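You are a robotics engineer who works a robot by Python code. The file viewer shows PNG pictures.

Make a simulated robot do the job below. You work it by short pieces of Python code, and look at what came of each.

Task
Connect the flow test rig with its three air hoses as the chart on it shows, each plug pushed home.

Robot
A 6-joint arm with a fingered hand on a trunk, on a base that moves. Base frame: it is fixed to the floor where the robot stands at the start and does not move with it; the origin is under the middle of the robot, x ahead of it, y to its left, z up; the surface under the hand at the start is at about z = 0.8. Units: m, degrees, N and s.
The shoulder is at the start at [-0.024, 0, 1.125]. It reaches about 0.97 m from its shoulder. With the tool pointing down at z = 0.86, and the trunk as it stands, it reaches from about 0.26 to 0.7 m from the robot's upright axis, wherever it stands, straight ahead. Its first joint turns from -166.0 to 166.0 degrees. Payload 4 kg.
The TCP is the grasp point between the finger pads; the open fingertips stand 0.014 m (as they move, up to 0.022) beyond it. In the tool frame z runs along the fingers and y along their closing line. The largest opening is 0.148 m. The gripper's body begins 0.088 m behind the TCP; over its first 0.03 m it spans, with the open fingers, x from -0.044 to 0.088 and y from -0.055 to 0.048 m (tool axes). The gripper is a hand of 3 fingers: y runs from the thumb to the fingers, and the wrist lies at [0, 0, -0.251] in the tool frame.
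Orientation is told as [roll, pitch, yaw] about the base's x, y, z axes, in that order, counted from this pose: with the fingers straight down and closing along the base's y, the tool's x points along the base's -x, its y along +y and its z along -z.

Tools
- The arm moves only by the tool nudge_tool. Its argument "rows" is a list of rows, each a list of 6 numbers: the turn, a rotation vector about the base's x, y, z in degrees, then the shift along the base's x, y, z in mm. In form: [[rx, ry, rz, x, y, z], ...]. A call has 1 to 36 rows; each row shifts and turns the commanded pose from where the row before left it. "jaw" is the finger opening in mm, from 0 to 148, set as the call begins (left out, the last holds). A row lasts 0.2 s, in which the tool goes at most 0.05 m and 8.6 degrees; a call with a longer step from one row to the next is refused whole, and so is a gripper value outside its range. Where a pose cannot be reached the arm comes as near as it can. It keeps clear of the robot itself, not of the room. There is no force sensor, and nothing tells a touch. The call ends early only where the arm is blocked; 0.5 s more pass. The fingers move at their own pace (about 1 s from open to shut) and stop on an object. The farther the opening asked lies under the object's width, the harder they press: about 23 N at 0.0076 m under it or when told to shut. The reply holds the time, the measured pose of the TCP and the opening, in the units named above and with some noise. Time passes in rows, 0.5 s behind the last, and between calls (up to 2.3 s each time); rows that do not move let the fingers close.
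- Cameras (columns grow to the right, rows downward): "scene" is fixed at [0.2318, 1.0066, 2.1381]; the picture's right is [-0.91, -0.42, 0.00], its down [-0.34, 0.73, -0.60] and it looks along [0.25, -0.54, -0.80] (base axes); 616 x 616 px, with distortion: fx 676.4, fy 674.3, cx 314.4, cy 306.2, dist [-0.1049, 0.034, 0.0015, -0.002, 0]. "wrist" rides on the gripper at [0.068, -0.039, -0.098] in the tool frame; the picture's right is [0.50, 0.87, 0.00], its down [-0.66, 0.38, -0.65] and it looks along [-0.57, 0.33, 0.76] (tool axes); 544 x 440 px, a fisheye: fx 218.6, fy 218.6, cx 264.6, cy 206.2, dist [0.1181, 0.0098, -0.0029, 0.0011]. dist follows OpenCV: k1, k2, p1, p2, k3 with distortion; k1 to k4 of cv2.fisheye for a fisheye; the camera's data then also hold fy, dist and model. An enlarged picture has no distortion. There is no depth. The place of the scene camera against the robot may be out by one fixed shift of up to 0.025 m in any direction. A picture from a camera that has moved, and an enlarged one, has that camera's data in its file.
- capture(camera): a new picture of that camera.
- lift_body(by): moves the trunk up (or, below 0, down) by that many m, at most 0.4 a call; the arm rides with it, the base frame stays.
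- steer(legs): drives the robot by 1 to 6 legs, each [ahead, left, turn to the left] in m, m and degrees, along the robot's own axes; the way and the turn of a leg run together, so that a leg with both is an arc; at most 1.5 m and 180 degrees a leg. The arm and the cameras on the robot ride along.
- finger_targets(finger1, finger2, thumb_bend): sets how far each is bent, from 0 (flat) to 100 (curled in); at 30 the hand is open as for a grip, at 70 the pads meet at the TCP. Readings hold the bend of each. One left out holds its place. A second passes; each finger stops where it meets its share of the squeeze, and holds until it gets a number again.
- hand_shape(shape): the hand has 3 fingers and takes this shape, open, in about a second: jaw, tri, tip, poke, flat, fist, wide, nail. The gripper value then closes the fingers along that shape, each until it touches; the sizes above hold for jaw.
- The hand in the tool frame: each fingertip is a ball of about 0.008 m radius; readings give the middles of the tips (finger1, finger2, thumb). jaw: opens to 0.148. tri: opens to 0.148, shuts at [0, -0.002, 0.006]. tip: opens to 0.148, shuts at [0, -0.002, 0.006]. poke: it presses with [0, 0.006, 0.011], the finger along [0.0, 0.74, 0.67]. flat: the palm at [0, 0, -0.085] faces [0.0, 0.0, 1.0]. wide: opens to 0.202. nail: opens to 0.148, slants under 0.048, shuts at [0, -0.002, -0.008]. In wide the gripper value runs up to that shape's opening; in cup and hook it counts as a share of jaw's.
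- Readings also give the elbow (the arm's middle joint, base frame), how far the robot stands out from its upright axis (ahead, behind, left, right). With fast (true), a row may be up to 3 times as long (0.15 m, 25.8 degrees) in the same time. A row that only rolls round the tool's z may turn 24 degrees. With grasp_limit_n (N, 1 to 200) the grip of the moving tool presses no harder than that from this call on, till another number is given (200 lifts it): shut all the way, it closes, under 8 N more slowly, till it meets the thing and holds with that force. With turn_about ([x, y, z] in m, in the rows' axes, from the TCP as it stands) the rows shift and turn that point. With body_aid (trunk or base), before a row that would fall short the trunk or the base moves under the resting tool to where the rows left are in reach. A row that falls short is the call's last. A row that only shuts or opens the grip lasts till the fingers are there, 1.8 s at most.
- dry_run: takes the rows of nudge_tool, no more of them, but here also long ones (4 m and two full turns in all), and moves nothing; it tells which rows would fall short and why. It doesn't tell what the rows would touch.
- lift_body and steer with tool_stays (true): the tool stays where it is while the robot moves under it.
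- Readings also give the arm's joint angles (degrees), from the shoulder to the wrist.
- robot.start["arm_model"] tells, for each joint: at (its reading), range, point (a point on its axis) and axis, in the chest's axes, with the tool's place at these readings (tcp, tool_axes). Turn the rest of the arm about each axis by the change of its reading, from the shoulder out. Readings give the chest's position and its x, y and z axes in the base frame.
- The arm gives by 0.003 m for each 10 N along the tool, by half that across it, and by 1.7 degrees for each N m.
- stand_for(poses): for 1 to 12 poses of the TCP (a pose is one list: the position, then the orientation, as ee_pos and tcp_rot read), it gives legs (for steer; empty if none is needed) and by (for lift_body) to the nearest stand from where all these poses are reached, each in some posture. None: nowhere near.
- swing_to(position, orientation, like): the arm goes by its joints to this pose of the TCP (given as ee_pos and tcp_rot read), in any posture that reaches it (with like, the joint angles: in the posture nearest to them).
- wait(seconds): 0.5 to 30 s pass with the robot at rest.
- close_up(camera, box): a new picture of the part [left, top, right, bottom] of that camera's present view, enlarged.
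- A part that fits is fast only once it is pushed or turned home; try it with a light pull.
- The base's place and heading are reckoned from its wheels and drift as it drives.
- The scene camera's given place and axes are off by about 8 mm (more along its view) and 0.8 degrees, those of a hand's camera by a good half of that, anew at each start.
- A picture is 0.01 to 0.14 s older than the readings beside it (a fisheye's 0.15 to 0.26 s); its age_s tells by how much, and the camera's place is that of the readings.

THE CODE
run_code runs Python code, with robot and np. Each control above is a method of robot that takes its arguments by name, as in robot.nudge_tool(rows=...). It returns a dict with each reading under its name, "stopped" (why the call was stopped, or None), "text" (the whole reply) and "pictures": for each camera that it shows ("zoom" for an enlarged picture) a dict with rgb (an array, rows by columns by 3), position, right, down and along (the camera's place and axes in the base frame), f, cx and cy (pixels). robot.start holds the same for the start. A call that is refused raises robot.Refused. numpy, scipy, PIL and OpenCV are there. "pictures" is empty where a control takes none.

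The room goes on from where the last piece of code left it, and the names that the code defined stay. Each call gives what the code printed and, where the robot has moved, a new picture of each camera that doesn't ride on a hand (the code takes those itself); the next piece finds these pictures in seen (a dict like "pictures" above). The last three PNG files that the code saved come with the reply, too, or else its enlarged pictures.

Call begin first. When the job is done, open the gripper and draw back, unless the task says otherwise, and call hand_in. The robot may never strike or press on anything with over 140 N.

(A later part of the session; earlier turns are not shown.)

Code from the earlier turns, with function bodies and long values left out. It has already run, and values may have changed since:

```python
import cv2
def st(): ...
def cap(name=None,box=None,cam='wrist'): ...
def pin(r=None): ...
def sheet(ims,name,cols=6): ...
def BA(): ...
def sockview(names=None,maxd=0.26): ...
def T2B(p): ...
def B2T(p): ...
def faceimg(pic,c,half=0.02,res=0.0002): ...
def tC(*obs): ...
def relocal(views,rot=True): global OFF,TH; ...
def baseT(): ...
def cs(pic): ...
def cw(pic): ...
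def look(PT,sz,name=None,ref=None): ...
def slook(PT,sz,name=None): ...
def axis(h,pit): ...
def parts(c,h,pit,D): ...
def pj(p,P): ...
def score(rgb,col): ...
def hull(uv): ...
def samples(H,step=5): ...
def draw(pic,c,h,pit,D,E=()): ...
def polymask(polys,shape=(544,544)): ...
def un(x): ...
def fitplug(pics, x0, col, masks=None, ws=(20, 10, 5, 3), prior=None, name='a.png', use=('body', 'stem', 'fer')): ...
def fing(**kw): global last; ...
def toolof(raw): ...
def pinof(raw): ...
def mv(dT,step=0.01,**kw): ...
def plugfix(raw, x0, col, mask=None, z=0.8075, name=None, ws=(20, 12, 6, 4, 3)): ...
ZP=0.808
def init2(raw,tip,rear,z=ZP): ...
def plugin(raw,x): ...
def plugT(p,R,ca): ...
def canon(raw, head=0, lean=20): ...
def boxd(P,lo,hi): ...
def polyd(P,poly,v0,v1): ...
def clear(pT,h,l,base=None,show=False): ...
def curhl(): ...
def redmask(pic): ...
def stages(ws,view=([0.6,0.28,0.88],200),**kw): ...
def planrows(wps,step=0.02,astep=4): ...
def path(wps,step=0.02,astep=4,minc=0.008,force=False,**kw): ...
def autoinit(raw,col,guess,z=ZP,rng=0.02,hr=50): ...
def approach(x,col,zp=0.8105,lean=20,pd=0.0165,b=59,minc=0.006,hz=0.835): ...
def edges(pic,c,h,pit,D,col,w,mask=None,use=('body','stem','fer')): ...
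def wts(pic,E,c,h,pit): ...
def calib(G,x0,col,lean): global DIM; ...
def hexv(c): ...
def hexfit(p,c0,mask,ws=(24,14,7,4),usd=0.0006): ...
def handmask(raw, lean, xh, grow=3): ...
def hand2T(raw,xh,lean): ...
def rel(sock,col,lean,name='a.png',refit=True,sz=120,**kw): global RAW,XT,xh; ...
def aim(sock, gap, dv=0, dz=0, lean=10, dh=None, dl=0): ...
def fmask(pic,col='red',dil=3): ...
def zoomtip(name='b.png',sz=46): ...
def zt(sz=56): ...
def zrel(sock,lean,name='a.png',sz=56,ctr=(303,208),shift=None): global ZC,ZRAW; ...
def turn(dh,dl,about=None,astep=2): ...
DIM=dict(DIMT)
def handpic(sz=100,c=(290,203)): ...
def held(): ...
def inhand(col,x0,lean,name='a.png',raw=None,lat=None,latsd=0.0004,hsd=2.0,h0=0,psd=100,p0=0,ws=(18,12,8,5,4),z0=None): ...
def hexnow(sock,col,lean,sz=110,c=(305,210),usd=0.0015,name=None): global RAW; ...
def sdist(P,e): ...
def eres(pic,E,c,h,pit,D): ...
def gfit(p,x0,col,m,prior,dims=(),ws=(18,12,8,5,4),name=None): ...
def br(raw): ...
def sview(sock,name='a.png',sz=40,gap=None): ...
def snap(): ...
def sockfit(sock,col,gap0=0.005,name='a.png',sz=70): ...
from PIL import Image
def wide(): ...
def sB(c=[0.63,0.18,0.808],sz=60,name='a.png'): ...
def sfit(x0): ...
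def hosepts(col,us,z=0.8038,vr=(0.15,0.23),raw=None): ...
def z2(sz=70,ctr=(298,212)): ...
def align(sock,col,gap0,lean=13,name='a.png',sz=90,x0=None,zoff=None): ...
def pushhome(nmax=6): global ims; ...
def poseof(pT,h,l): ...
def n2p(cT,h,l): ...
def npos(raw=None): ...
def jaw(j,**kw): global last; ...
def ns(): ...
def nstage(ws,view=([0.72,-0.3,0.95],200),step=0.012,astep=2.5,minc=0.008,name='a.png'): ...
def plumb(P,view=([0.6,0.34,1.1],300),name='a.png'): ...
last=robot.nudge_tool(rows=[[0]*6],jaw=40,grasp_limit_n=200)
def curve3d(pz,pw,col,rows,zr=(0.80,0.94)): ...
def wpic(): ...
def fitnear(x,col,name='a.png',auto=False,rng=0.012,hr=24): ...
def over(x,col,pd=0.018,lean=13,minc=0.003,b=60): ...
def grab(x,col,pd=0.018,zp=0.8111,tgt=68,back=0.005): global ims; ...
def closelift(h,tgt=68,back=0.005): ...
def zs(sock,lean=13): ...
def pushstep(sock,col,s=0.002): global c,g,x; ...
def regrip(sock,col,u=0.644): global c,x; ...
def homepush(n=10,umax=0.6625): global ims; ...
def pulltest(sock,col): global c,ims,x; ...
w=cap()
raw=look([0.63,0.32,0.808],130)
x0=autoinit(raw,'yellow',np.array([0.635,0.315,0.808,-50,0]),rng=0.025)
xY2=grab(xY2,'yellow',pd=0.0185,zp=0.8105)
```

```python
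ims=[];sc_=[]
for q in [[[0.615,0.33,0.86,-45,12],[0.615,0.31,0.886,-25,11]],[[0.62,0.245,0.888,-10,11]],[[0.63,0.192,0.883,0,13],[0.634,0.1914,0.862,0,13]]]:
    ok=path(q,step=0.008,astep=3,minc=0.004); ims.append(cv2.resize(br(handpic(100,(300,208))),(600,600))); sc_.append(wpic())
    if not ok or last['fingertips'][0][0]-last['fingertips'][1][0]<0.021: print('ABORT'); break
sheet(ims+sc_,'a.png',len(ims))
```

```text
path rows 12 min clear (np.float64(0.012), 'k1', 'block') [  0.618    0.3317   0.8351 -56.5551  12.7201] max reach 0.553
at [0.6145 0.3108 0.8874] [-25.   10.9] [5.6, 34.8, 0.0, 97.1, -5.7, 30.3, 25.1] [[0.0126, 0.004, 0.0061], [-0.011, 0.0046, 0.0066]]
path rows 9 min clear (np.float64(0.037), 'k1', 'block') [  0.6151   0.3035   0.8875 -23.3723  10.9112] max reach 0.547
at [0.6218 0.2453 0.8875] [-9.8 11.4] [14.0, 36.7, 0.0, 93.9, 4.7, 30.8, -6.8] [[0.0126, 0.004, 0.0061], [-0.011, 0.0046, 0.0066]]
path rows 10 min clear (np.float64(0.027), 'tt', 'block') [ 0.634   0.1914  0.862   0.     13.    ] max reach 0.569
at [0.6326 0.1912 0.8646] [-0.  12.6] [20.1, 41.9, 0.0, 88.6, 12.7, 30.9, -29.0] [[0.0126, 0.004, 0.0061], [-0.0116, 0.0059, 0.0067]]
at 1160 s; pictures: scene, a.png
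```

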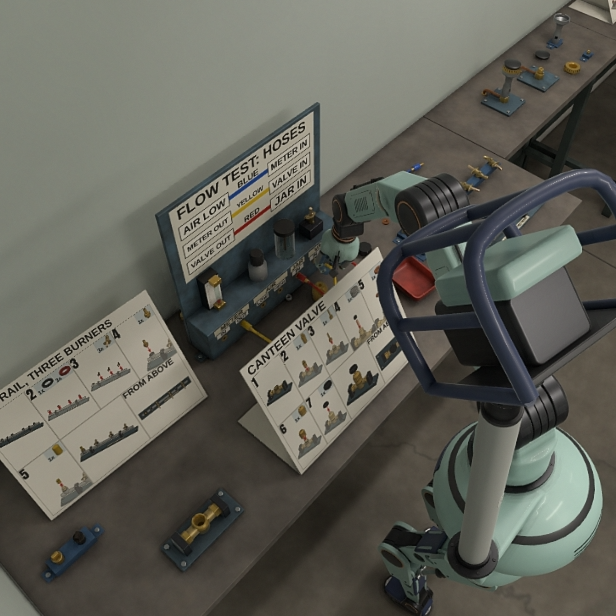

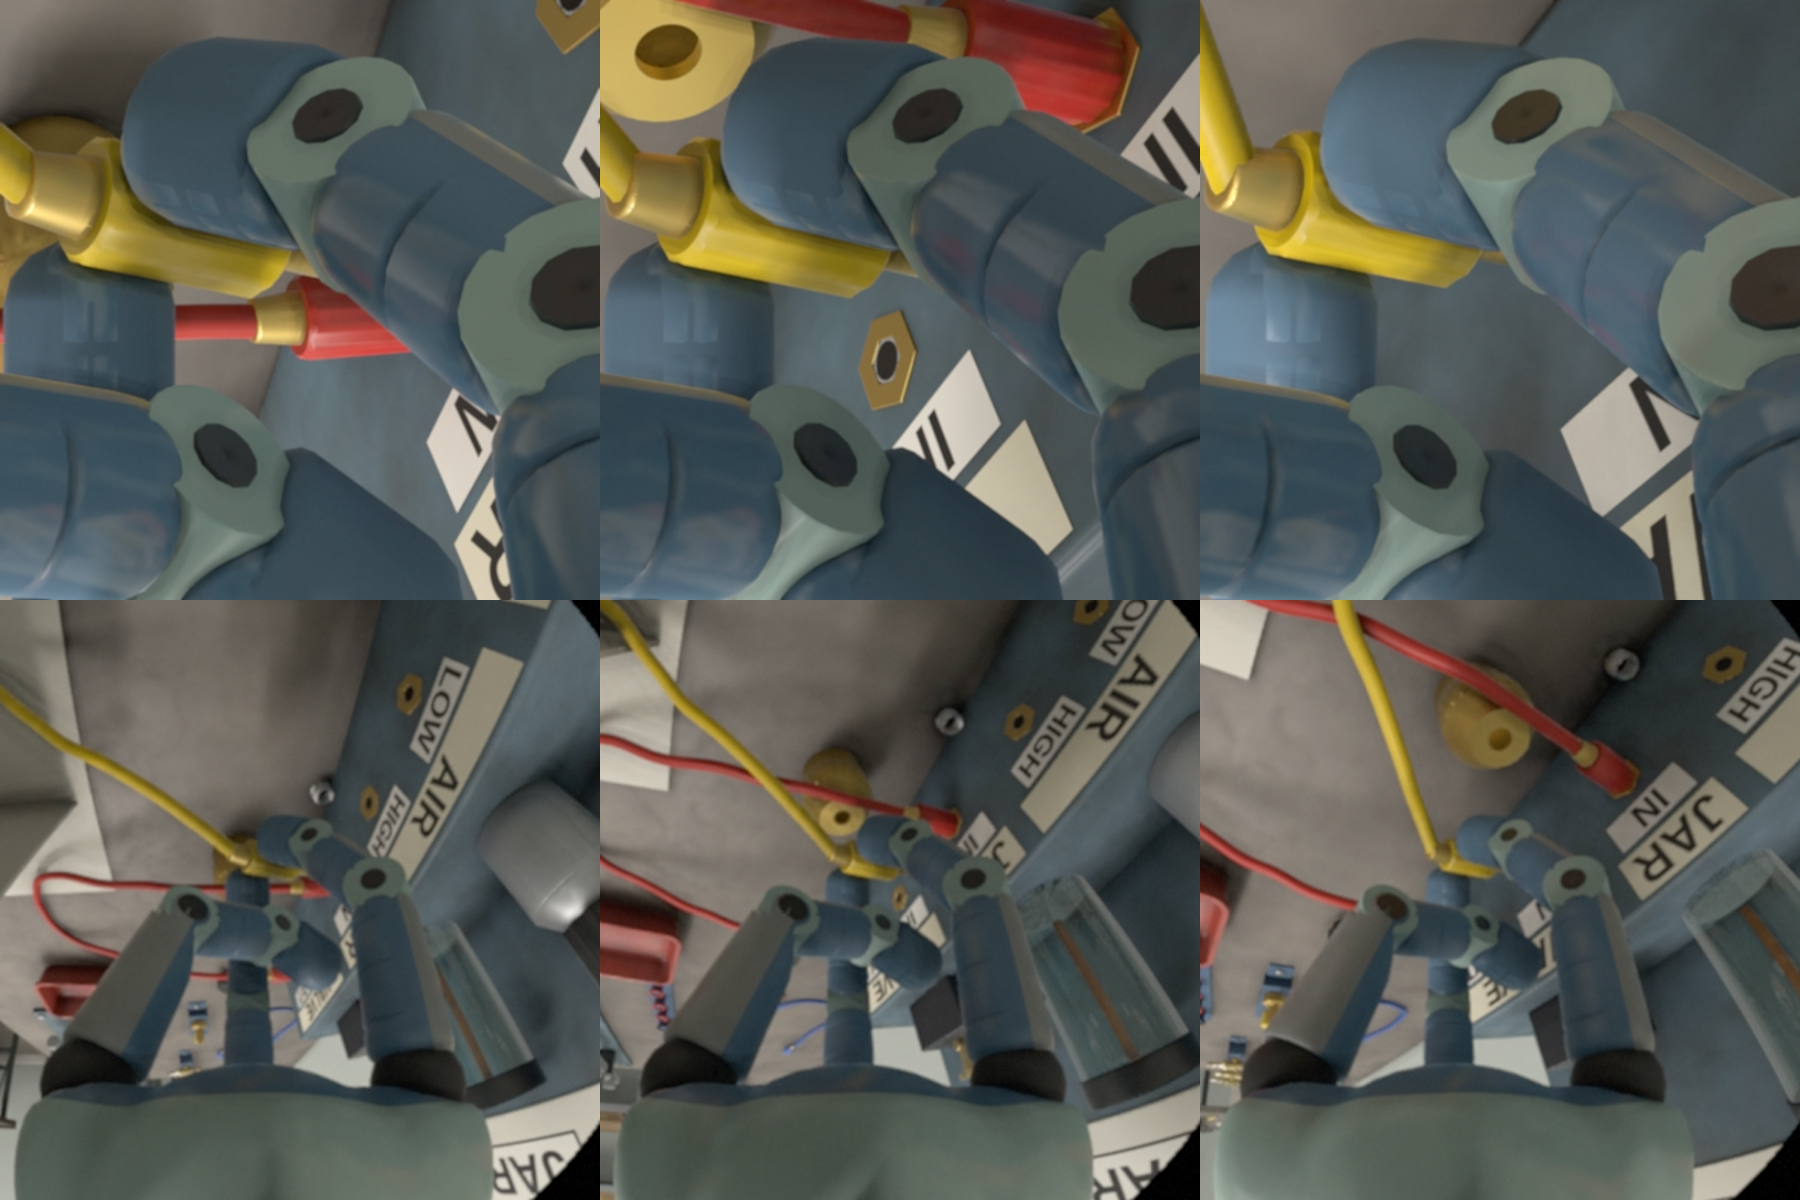

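```python
xh,raw=inhand('yellow',np.array([0.016,0.0015,-0.003,4,0]),13,hsd=5,h0=3,latsd=0.0007,psd=3,z0=-0.003,name='b.png')
a=aim('VI',0.005,0,0.0,lean=13); print(a)
path([a],step=0.004,astep=2,minc=0.003)
xh,raw=inhand('yellow',xh,13,hsd=5,h0=3,latsd=0.0007,psd=3,z0=-0.003,name='b.png')
d,d2,im=zrel('VI',13,sz=80,ctr=(294,203))
```

```text
inhand c [16.   1.3 -3. ] h,p [3. 0.] tip [32.1  2.2 -3. ] {'body': 0, 'stem': 0, 'fer': 0} pri [0. 0. 0. 0.]
[ 0.6421  0.1909  0.8534 -3.     13.    ]
path rows 4 min clear (np.float64(0.018), 'tt', 'block') [ 0.6421  0.1909  0.8534 -3.     13.    ] max reach 0.576
at [0.6412 0.1898 0.8522] [-3.  13.1] [19.6, 43.8, 0.0, 87.0, 11.9, 29.9, -24.9] [[0.0101, 0.0054, 0.0058], [-0.0101, 0.0054, 0.0066]]
inhand c [16.  1. -3.] h,p [3. 0.] tip [32.1  1.9 -3. ] {'body': 0, 'stem': 0, 'fer': 0} pri [0. 0. 0. 0.]
hole-tip [4.9 1.5 0.4] if touching [5.2 5. ] px tip [398. 289.] hole [441. 292.] nE 0 hex-model [0. 0. 0.] J [[6.7, 5.5, 3.2], [1.7, -5.9, 6.6]]
at 1162 s; pictures: scene, b.png, a.png
```

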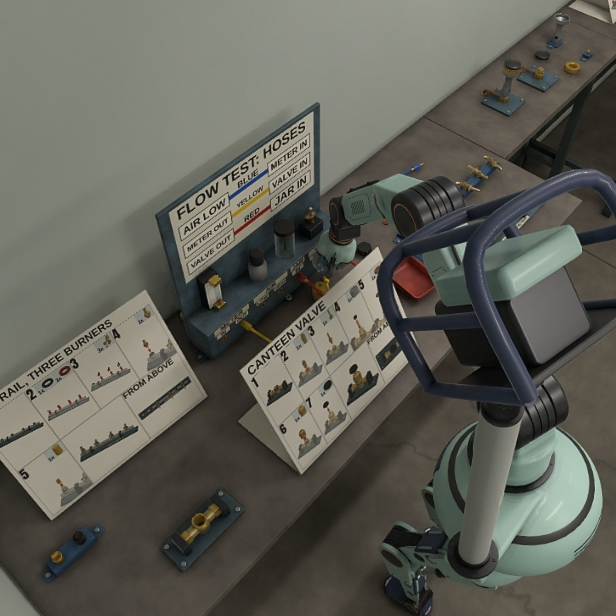

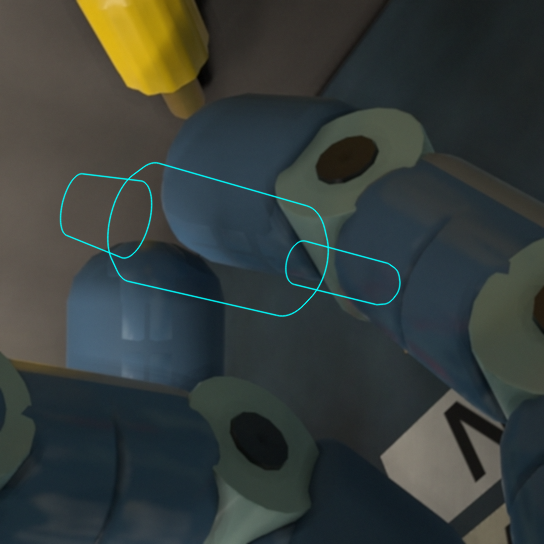

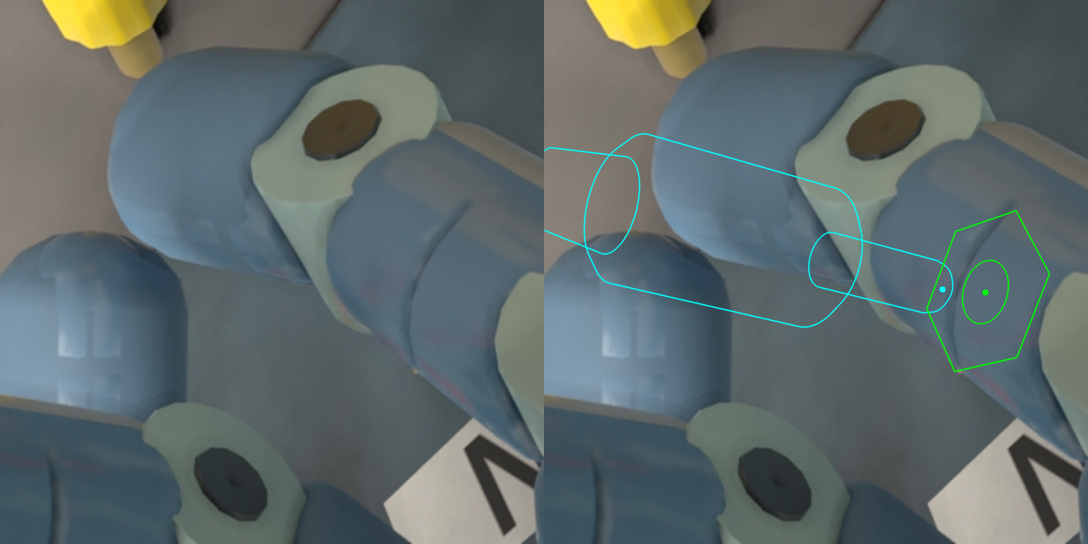

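```python
ok=path([[0.615,0.165,0.885,-15,6]],step=0.012,minc=0.004)
fing(finger1=56,finger2=56)
w=cap(); Image.fromarray(br(w)).resize((1088,880)).save('w.png')
raw=look([0.625,0.2,0.808],130)
x0=autoinit(raw,'yellow',np.array([0.635,0.195,0.808,-40,0]),rng=0.025); xY2=plugfix(raw,x0,'yellow',fmask(raw,'yellow'),ZP,name='a.png')
```

```text
path rows 5 min clear (np.float64(0.022), 'k1', 'block') [ 0.636   0.1849  0.8587 -5.4351 11.68  ] max reach 0.587
at [0.6161 0.1657 0.8854] [-14.8   6.1] [21.4, 41.5, 0.0, 83.7, 5.0, 41.8, -8.8] [[0.0101, 0.0054, 0.0058], [-0.0101, 0.0054, 0.0066]]
fing [57.0, 57.0, 100.0] [[0.0265, 0.0163, 0.0056], [-0.0274, 0.0162, 0.0057]] None
plug [0.6488 0.1883 0.808 ] -40.88971372562469 n 29 med 0.8506172493034114 mean 0.08183787334506039
at 1165 s; pictures: scene, w.png, a.png
```

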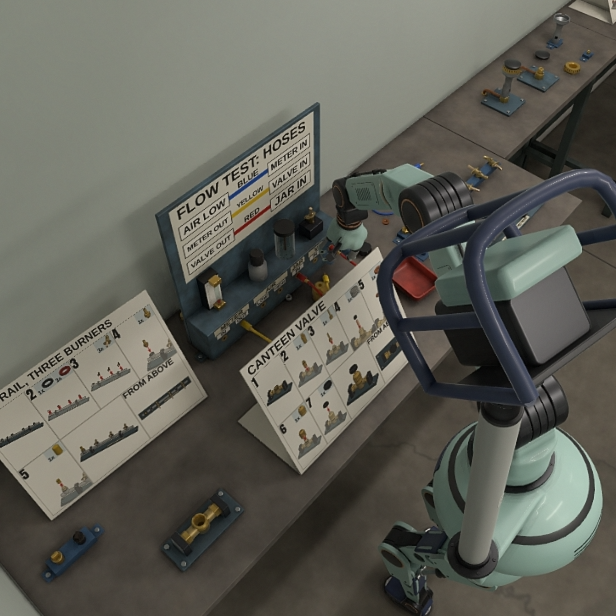

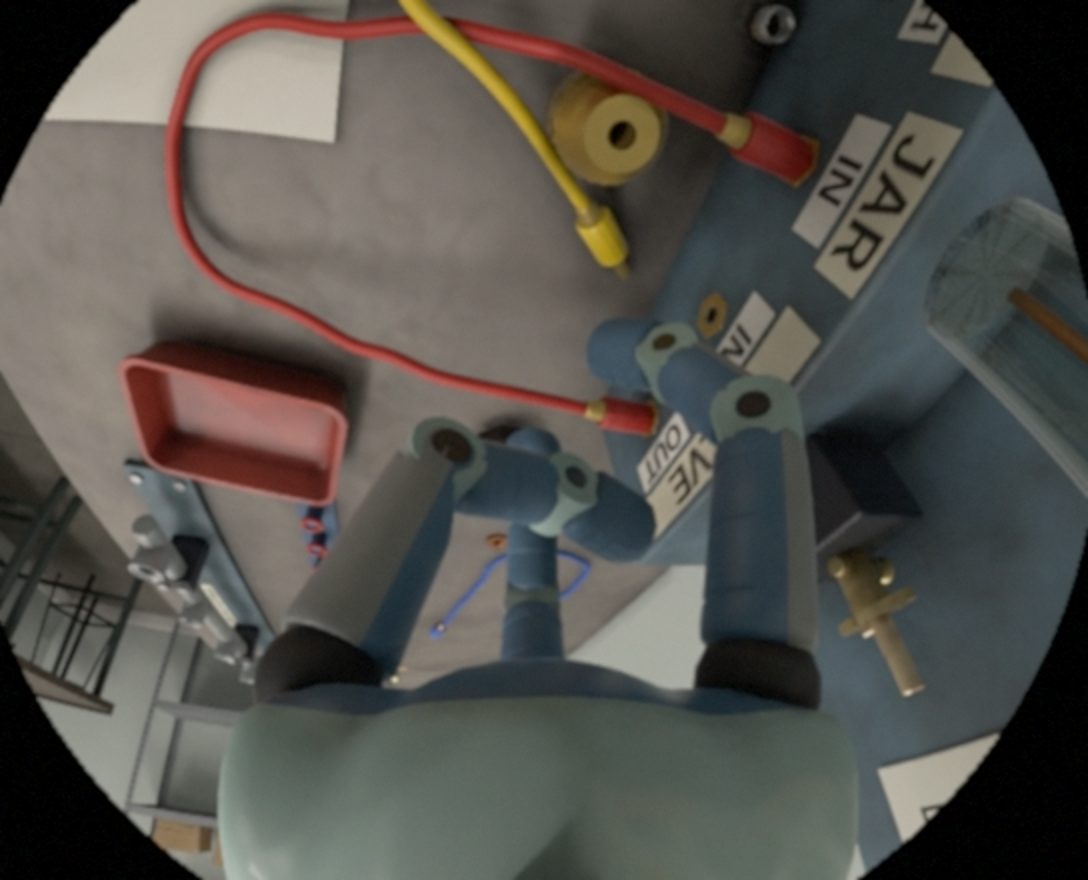

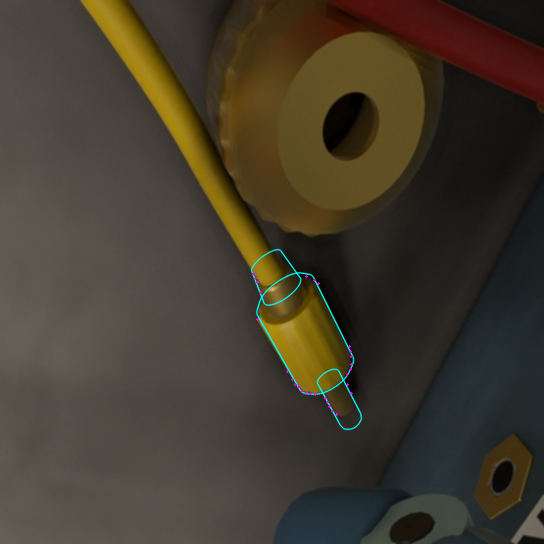

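```python
def tiltfit(G,x0,col,name='a.png',ws=(20,12,7,4)):
    p=cw(G) if G['position'][2]<1.9 else cs(G)
    def prior(x):
        a=axis(x[3],x[4]); return [((x[:3]+0.014*a)[2]-0.8035)/0.0005] if x[4]<-17 else [((x[2]-0.0075*np.cos(np.radians(x[4])))-0.8005)/0.0007]
    x,im,n,pr=gfit(p,x0,col,fmask(G,col),prior,ws=ws,name=name); print(x,n,pr); return x[:5]
xt=tiltfit(raw,np.array([0.646,0.191,0.809,-42,-22]),'yellow')
Z=slook([0.635,0.2,0.815],50); Image.fromarray(np.hstack([br(Z),draw(dict(cs(Z),rgb=br(Z)),xt[:3],xt[3],xt[4],DIM)])).save('s.png')
```

```text
[  0.6474   0.1893   0.8081 -40.6231 -19.1519] {'body': 45, 'stem': 14, 'fer': 6} [0.0267]
at 1165 s; pictures: a.png, s.png
```

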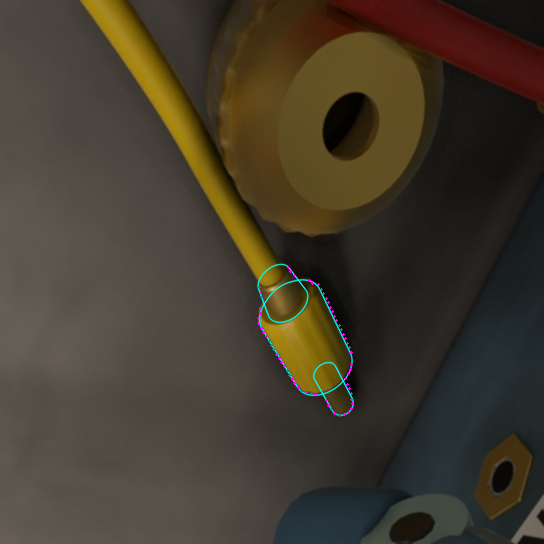

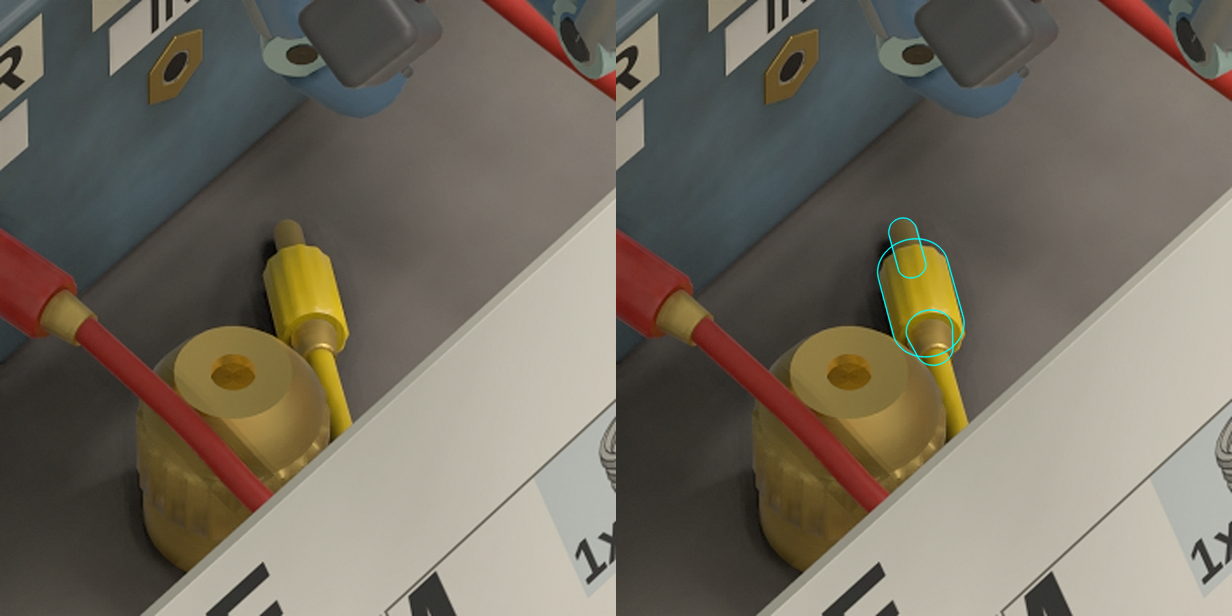

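```python
fing(finger1=61,finger2=61)
pt=xt[:3]-0.018*axis(xt[3],xt[4]); print(pt); clear([pt[0],pt[1],0.812],-27,6,show=True)
ok=path([[pt[0],pt[1]-0.002,0.862,-27,6],[pt[0],pt[1],0.826,-27,6]],step=0.008,minc=0.002)
G=look(pt+[0.004,-0.003,0],95); xt=tiltfit(G,xt,'yellow'); print(pinof(G),pin())
```

```text
fing [61.0, 61.0, 99.0] [[0.0226, 0.0126, 0.0059], [-0.0217, 0.0131, 0.0058]] None
[0.6345 0.2004 0.814 ]
reach 0.597 [(np.float64(0.004), 'k1', 'block'), (np.float64(0.004), 'kt', 'brass'), (np.float64(0.015), 'palm', 'block')]
path rows 11 min clear (np.float64(0.004), 'k1', 'block') [  0.6345   0.1984   0.862  -27.       6.    ] max reach 0.596
at [0.6364 0.2006 0.8264] [-27.2   6. ] [16.5, 48.5, 0.0, 80.6, 1.4, 37.7, 10.5] [[0.0226, 0.0126, 0.0059], [-0.0217, 0.0131, 0.0058]]
[  0.6476   0.1893   0.8077 -41.3779 -16.9211] {'body': 65, 'stem': 21, 'fer': 5} [0.024]
[0.637  0.1999 0.8263] [0.6364 0.2006 0.8264]
at 1169 s; pictures: scene, a.png
```

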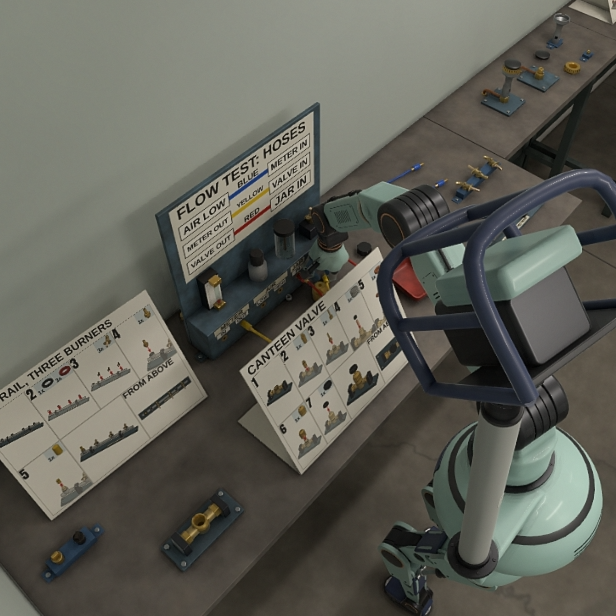

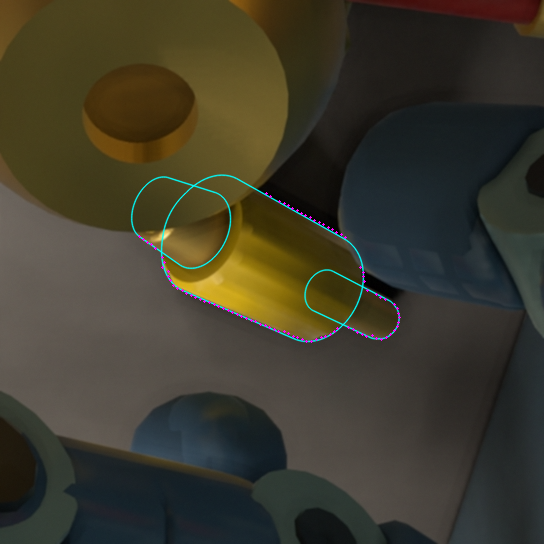

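```python
pt=xt[:3]-0.017*axis(xt[3],xt[4]); d=pt-pinof(G); d[2]=0.815-pinof(G)[2]; print(d)
mv(d,0.004)
G=handpic(); d=pt-0.5*(pinof(G)+pin()); d[2]=0.8112-0.5*(pinof(G)[2]+pin()[2]); print(d); mv(d,0.003)
ims=[]; snap()
closelift(0,back=0.0)
```

```text
[-0.0017  0.0001 -0.0113]
[ 0.0005  0.0005 -0.0033]
[0.6333 0.1991 0.8088] [-27.2   6. ] [[0.0226, 0.0126, 0.0059], [-0.0217, 0.0131, 0.0058]]
fing [64.0, 64.0, 100.0] [[0.0167, 0.0098, 0.0067], [-0.0168, 0.0097, 0.0058]] None
fing [67.0, 66.0, 100.0] [[0.0114, 0.0051, 0.0073], [-0.0129, 0.0048, 0.0073]] None
[0.6334 0.2    0.8115] [-27.2   6. ] [[0.0126, 0.0053, 0.0072], [-0.0129, 0.0048, 0.0073]]
[0.6353 0.2005 0.8164] [-27.2   6. ] [[0.0126, 0.0053, 0.0072], [-0.0129, 0.0048, 0.0073]]
[0.6344 0.2003 0.8309] [-27.2   6. ] [[0.0126, 0.0053, 0.0072], [-0.0129, 0.0048, 0.0073]]
at 1177 s; pictures: scene, a.png
```

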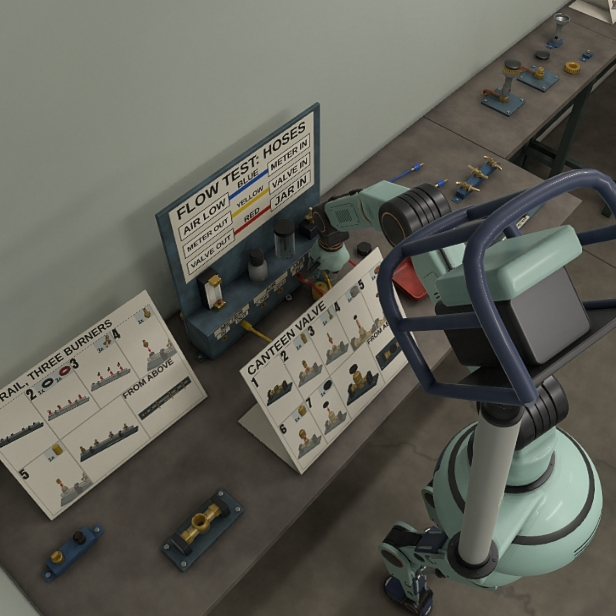

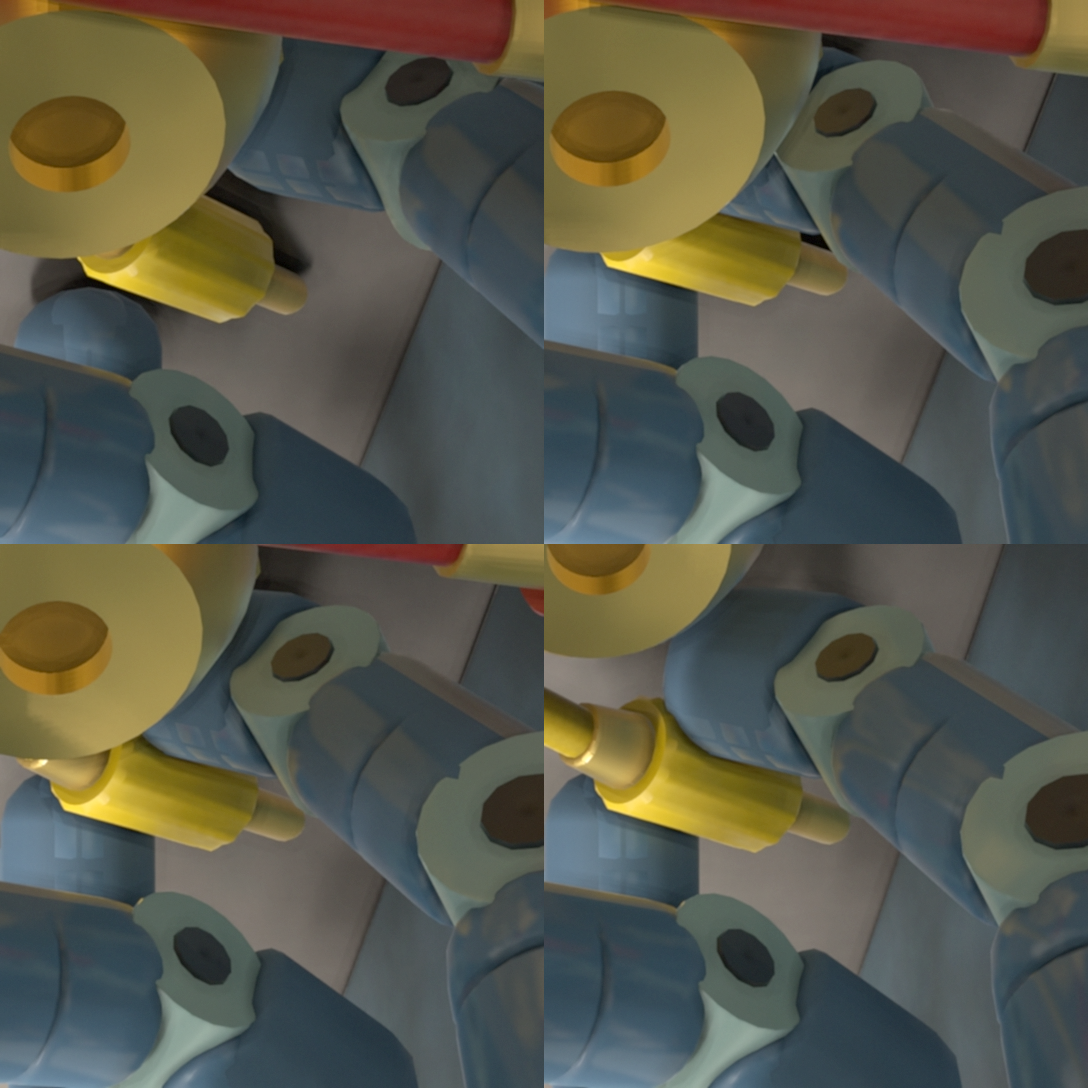

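```python
xh,raw=inhand('yellow',np.array([0.0135,-0.002,-0.003,-9,-17]),6,hsd=6,h0=-9,latsd=0.0007,psd=4,p0=-18,name='b.png')
a=aim('VI',0.005,0,0.0,lean=6,dl=13); print(a); clear(a[:3],a[3],a[4],show=True)
if held():
    path([[0.633,0.195,0.85,-12,12],[a[0]-0.004,a[1],a[2],a[3],a[4]],a],step=0.006,astep=3,minc=0.003)
    xh,raw=inhand('yellow',xh,6,hsd=6,h0=-9,latsd=0.0007,psd=4,p0=-18,name='b.png')
    d,d2,im=zrel('VI',6,sz=70,ctr=(298,207))
```

```text
inhand c [14.7 -3.  -4.2] h,p [ -8. -14.] tip [30.1 -5.2 -8.1] {'body': 21, 'stem': 17, 'fer': 7} pri [-0.4  0.2  1. ]
[ 0.6427  0.1922  0.8515  7.9741 19.    ]
reach 0.559 [(np.float64(0.02), 'k2', 'block'), (np.float64(0.02), 'wrist', 'easel'), (np.float64(0.023), 'tt', 'block')]
path rows 15 min clear (np.float64(0.007), 'k1', 'block') [  0.6342   0.1994   0.8341 -24.7032   7.    ] max reach 0.591
at [0.6427 0.1922 0.8508] [ 8. 19.] [21.9, 43.1, 0.0, 91.0, 29.6, 25.0, -53.8] [[0.013, 0.0065, 0.0078], [-0.0114, 0.0052, 0.007]]
inhand c [14.5 -3.7 -2.8] h,p [-12.3 -11.9] tip [29.9 -7.  -6.1] {'body': 24, 'stem': 21, 'fer': 7} pri [-0.2 -0.5  1.5]
hole-tip [ 5.8  2.2 -0.6] if touching [5.2 3.3] px tip [318. 319.] hole [367. 313.] nE 52 hex-model [-0.3  1.   1. ] J [[6.0, 7.2, 4.0], [2.2, -6.1, 7.6]]
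at 1181 s; pictures: scene, b.png, a.png
```

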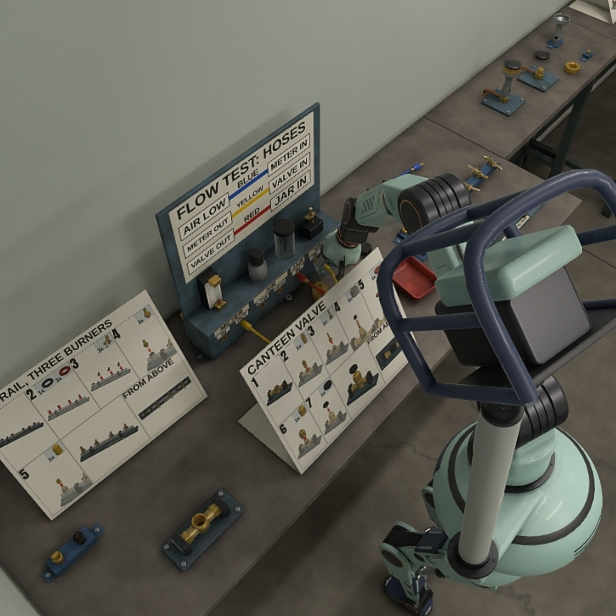

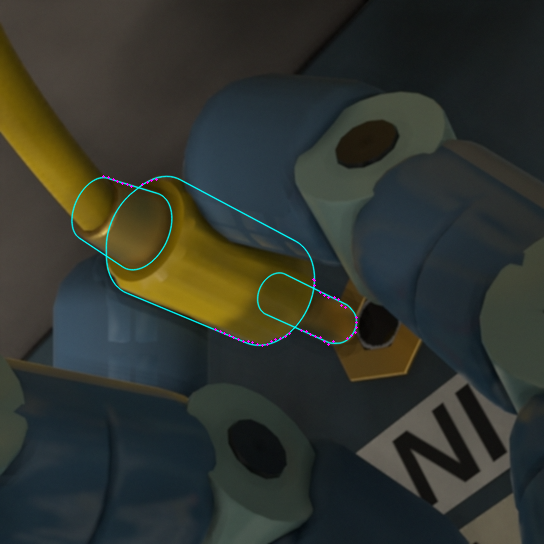

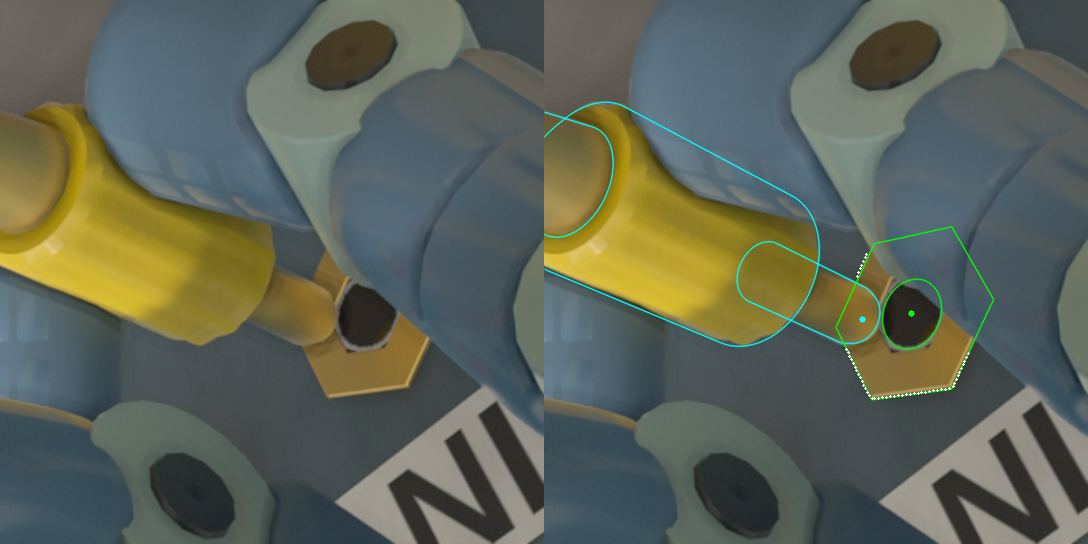

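```python
ims=[]
mv([0.0038,0.0032,0.0007],0.002); d,d2=zs('VI',6)
mv([0.002,np.clip(d2[1],-.0015,.0015)-0.001,np.clip(d2[2],-.0015,.0015)-0.0013],0.002); d,d2=zs('VI',6)
sheet(ims,'a.png',3)
```

```text
hole-tip [ 2.6 -0.9 -1.7] if touching [0.4 0.1] px tip [318. 319.] hole [321. 317.] nE 62 hex-model [-0.3 -0.8  0.3] J [[6.1, 7.0, 3.9], [2.2, -6.0, 7.6]]
    [0.6461 0.1948 0.8519] [[0.013, 0.0065, 0.0078], [-0.0114, 0.0052, 0.007]]
hole-tip [-1.   0.5 -0.1] if touching [ 0.  -0.7] px tip [318. 319.] hole [315. 313.] nE 62 hex-model [-0.1  0.1  1.1] J [[6.3, 7.2, 3.9], [2.3, -6.2, 7.8]]
    [0.6476 0.1944 0.8506] [[0.013, 0.0065, 0.0078], [-0.0114, 0.0052, 0.007]]
at 1184 s; pictures: scene, a.png
```

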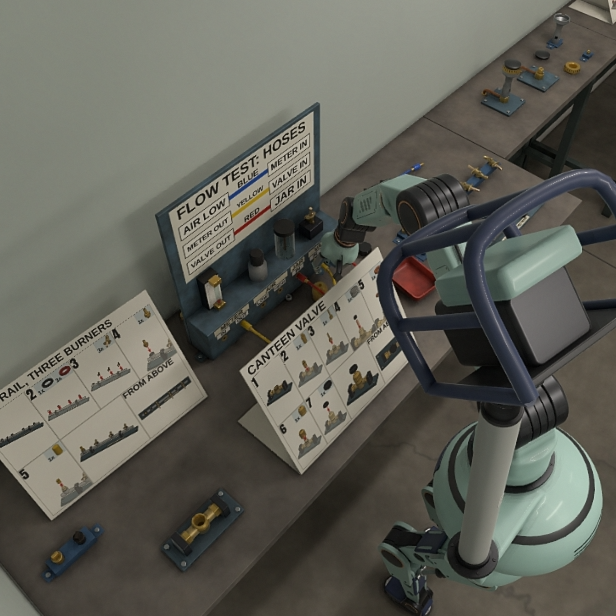

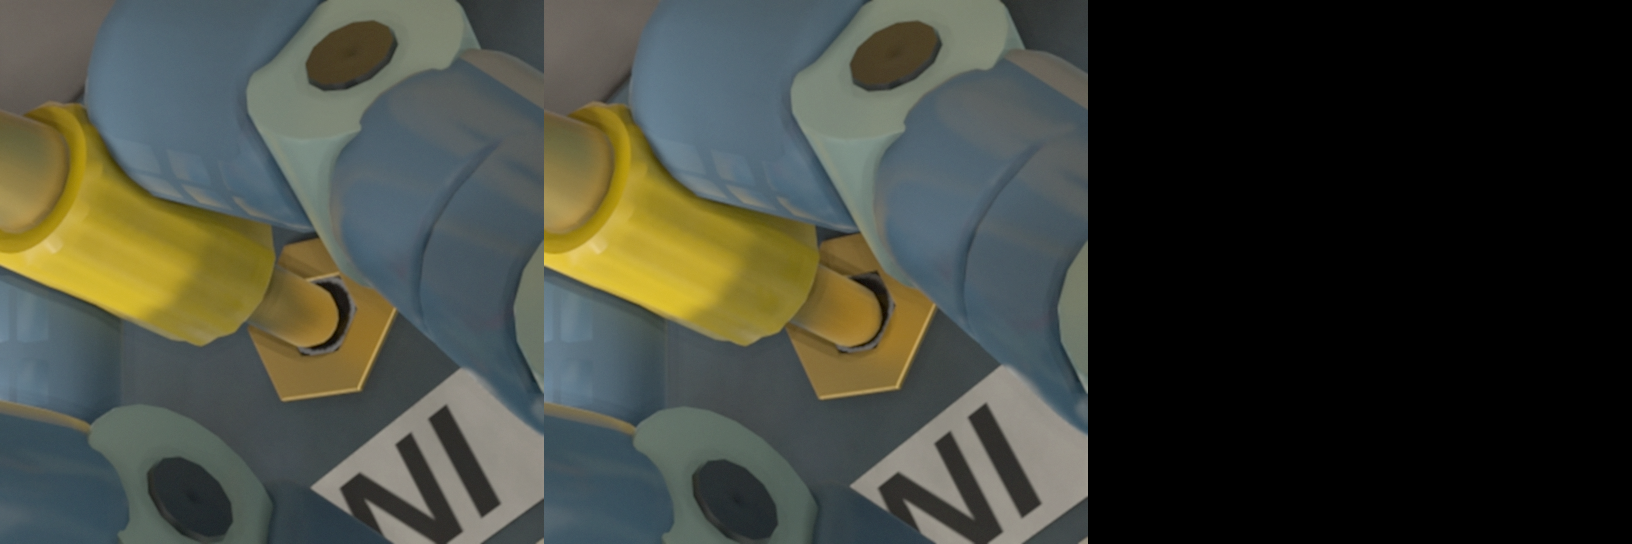

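```python
ims=[]
mv([0.002,-0.0005,-0.0008],0.001); ims.append(z2(70,(298,207))); print(pin(),last['fingertips'][:2])
mv([0.002,-0.0003,-0.0002],0.001); ims.append(z2(70,(298,207))); print(pin(),last['fingertips'][:2])
sheet(ims,'b.png',2)
x,c,im=align('VI','yellow',0.012)
```

```text
[0.6501 0.1942 0.8482] [[0.0119, 0.0072, 0.0081], [-0.0114, 0.0052, 0.007]]
[0.6517 0.1933 0.8493] [[0.0136, 0.0068, 0.0085], [-0.0114, 0.0052, 0.007]]
VI gap 14.5 h,p [-6.1 -2.4] {'body': 20, 'stem': 0, 'fer': 7} [ 0.3 -0.3 -0.3 -0.2] hex [-0.4 -0.9  0.5] 39 mid-hole [-26.8   3.3  -3.2]
at 1189 s; pictures: scene, b.png, a.png
```

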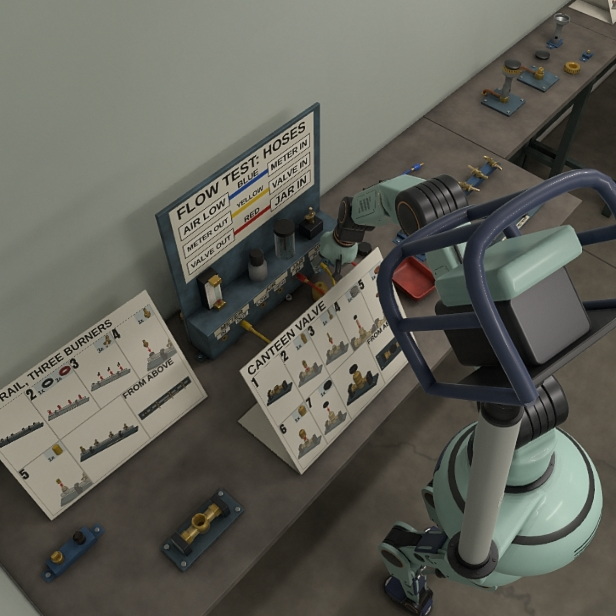

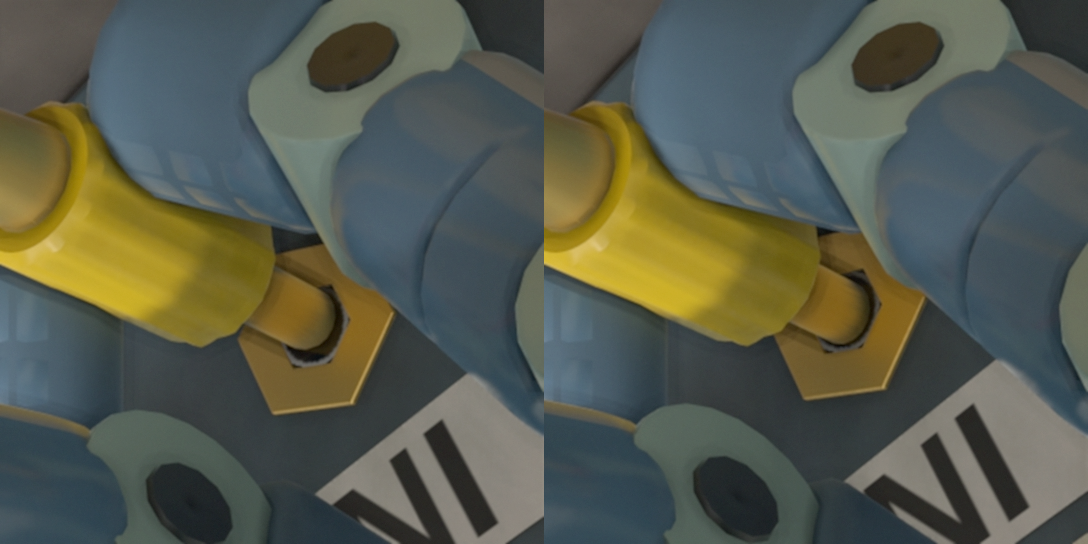

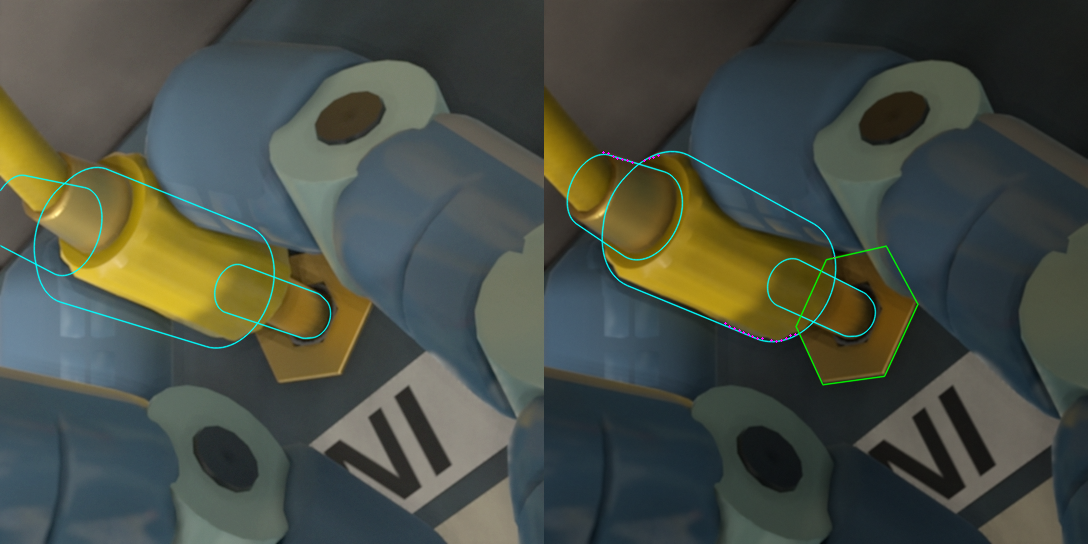

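```python
ims=[]
mv([0.0015,-0.0028,0.0008],0.001); print(pin(),last['fingertips'][:2]); x,c,im=align('VI','yellow',0.011,name=None); ims.append(im[:,:544]); g=c[0]-x[0]
pushstep('VI','yellow',0.0015)
turn(-4,0,about=[0,0.009,0.006]); x,c,im=align('VI','yellow',g,name=None); ims.append(im[:,:544]); g=c[0]-x[0]
sheet(ims,'a.png',3); clear(pin(),*curhl(),show=True)
```

```text
[0.6532 0.1925 0.8495] [[0.013, 0.0059, 0.0078], [-0.0114, 0.0064, 0.007]]
VI gap 12.3 h,p [-0.4  0. ] {'body': 18, 'stem': 0, 'fer': 9} [ 0.3 -0.5 -0.2  0. ] hex [-0.2  1.4  1.2] 38 mid-hole [-25.8   0.5  -2.7]
[0.6539 0.1902 0.8502] [[0.013, 0.0059, 0.0078], [-0.0115, 0.0045, 0.0071]]
VI gap 11.3 h,p [ 0.2 -0.7] {'body': 21, 'stem': 0, 'fer': 8} [ 0.2 -0.4 -0.1 -0. ] hex [-0.4  0.5  1. ] 38 mid-hole [-25.6   0.1  -2.1]
VI gap 10.6 h,p [-1.4 -0.5] {'body': 20, 'stem': 0, 'fer': 9} [ 0.3 -0.4 -0.1 -0. ] hex [-0.5 -0.4  1.4] 37 mid-hole [-24.9   0.8  -1.9]
reach 0.568 [(np.float64(0.01), 'k2', 'block'), (np.float64(0.01), 'tt', 'block'), (np.float64(0.016), 'k1', 'block')]
at 1194 s; pictures: scene, a.png
```

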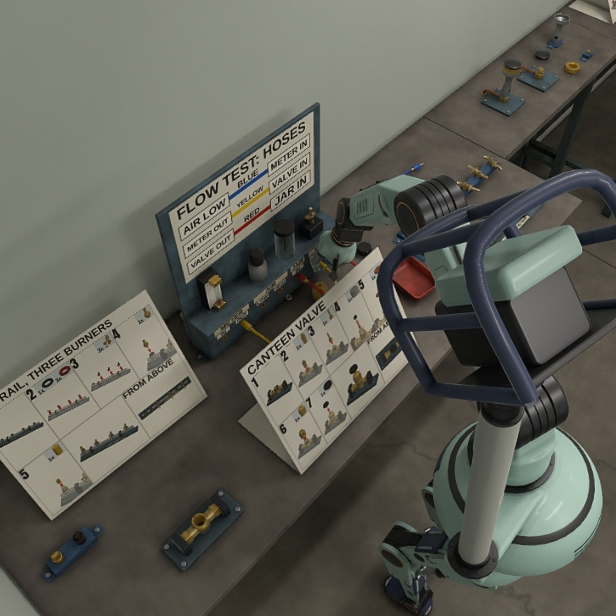

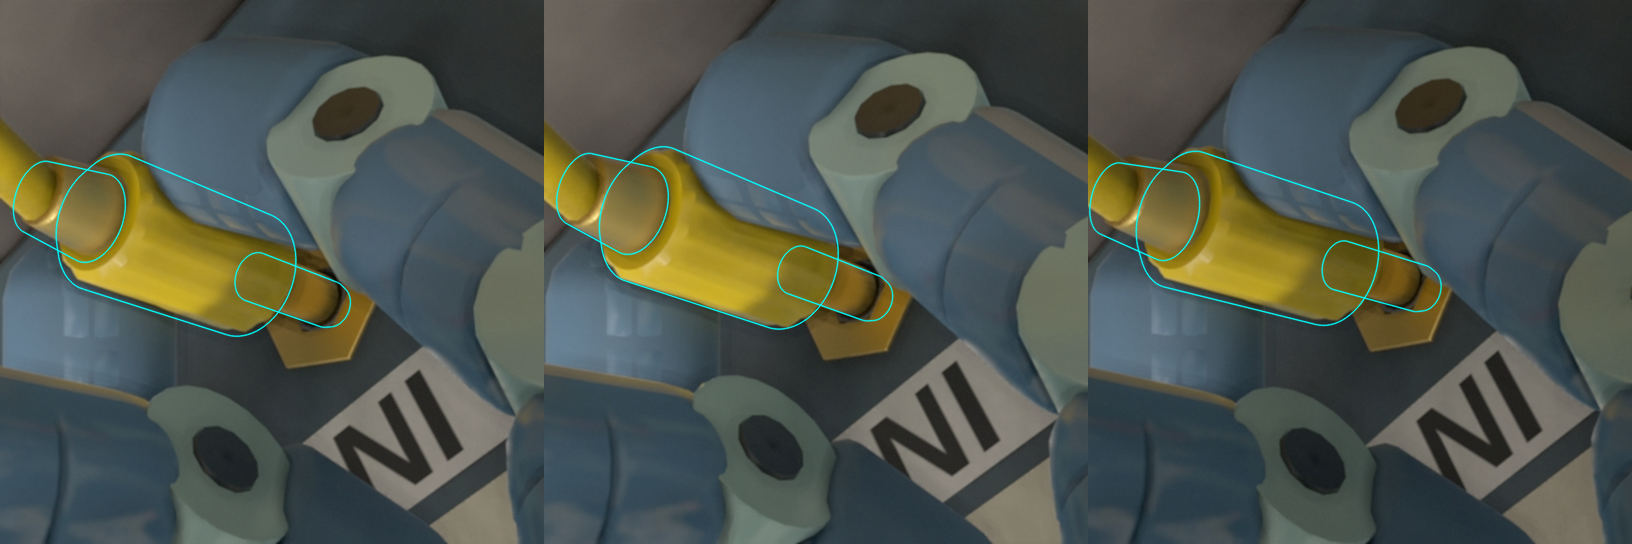

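```python
ims=[]
turn(-2,1,about=[0,0.009,0.006])
for i in range(4):
    pushstep('VI','yellow',0.002)
    if abs(x[3])>5 or abs(x[4])>6 or not held() or clear(pin(),*curhl())[0]<0.0035 or g<0.0055: break
sheet(ims,'a.png',2); clear(pin(),*curhl(),show=True)
```

```text
[0.6561 0.1909 0.8504] [[0.0143, 0.0048, 0.0071], [-0.0111, 0.0052, 0.007]]
VI gap 10.0 h,p [-1.3  0.5] {'body': 21, 'stem': 0, 'fer': 10} [ 0.4 -0.6 -0.1  0. ] hex [-0.3  0.1  2.2] 37 mid-hole [-23.6   0.8  -2.3]
[0.6561 0.1912 0.8508] [[0.0136, 0.0042, 0.006], [-0.0115, 0.0053, 0.006]]
VI gap 9.5 h,p [0.1 2.3] {'body': 21, 'stem': 0, 'fer': 11} [ 0.2 -0.4 -0.2  0.2] hex [-0.4 -1.2  1.7] 33 mid-hole [-23.9   0.2  -1. ]
[0.6599 0.1906 0.8498] [[0.0136, 0.0042, 0.006], [-0.0111, 0.0044, 0.0059]]
VI gap 7.3 h,p [0.3 2.4] {'body': 20, 'stem': 0, 'fer': 10} [ 0.1 -0.3  0.   0.2] hex [-0.3 -0.3  0. ] 27 mid-hole [-21.9  -0.1  -1.3]
[0.6613 0.1917 0.8501] [[0.0136, 0.0042, 0.006], [-0.0111, 0.0044, 0.0059]]
VI gap 5.7 h,p [-0.5  0.5] {'body': 18, 'stem': 0, 'fer': 9} [ 0.1 -0.2  0.1  0. ] hex [-0.2 -0.4  0.5] 26 mid-hole [-19.7   0.1  -0.7]
reach 0.569 [(np.float64(0.005), 'tt', 'block'), (np.float64(0.006), 'k2', 'block'), (np.float64(0.01), 'k1', 'block')]
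at 1200 s; pictures: scene, a.png
```

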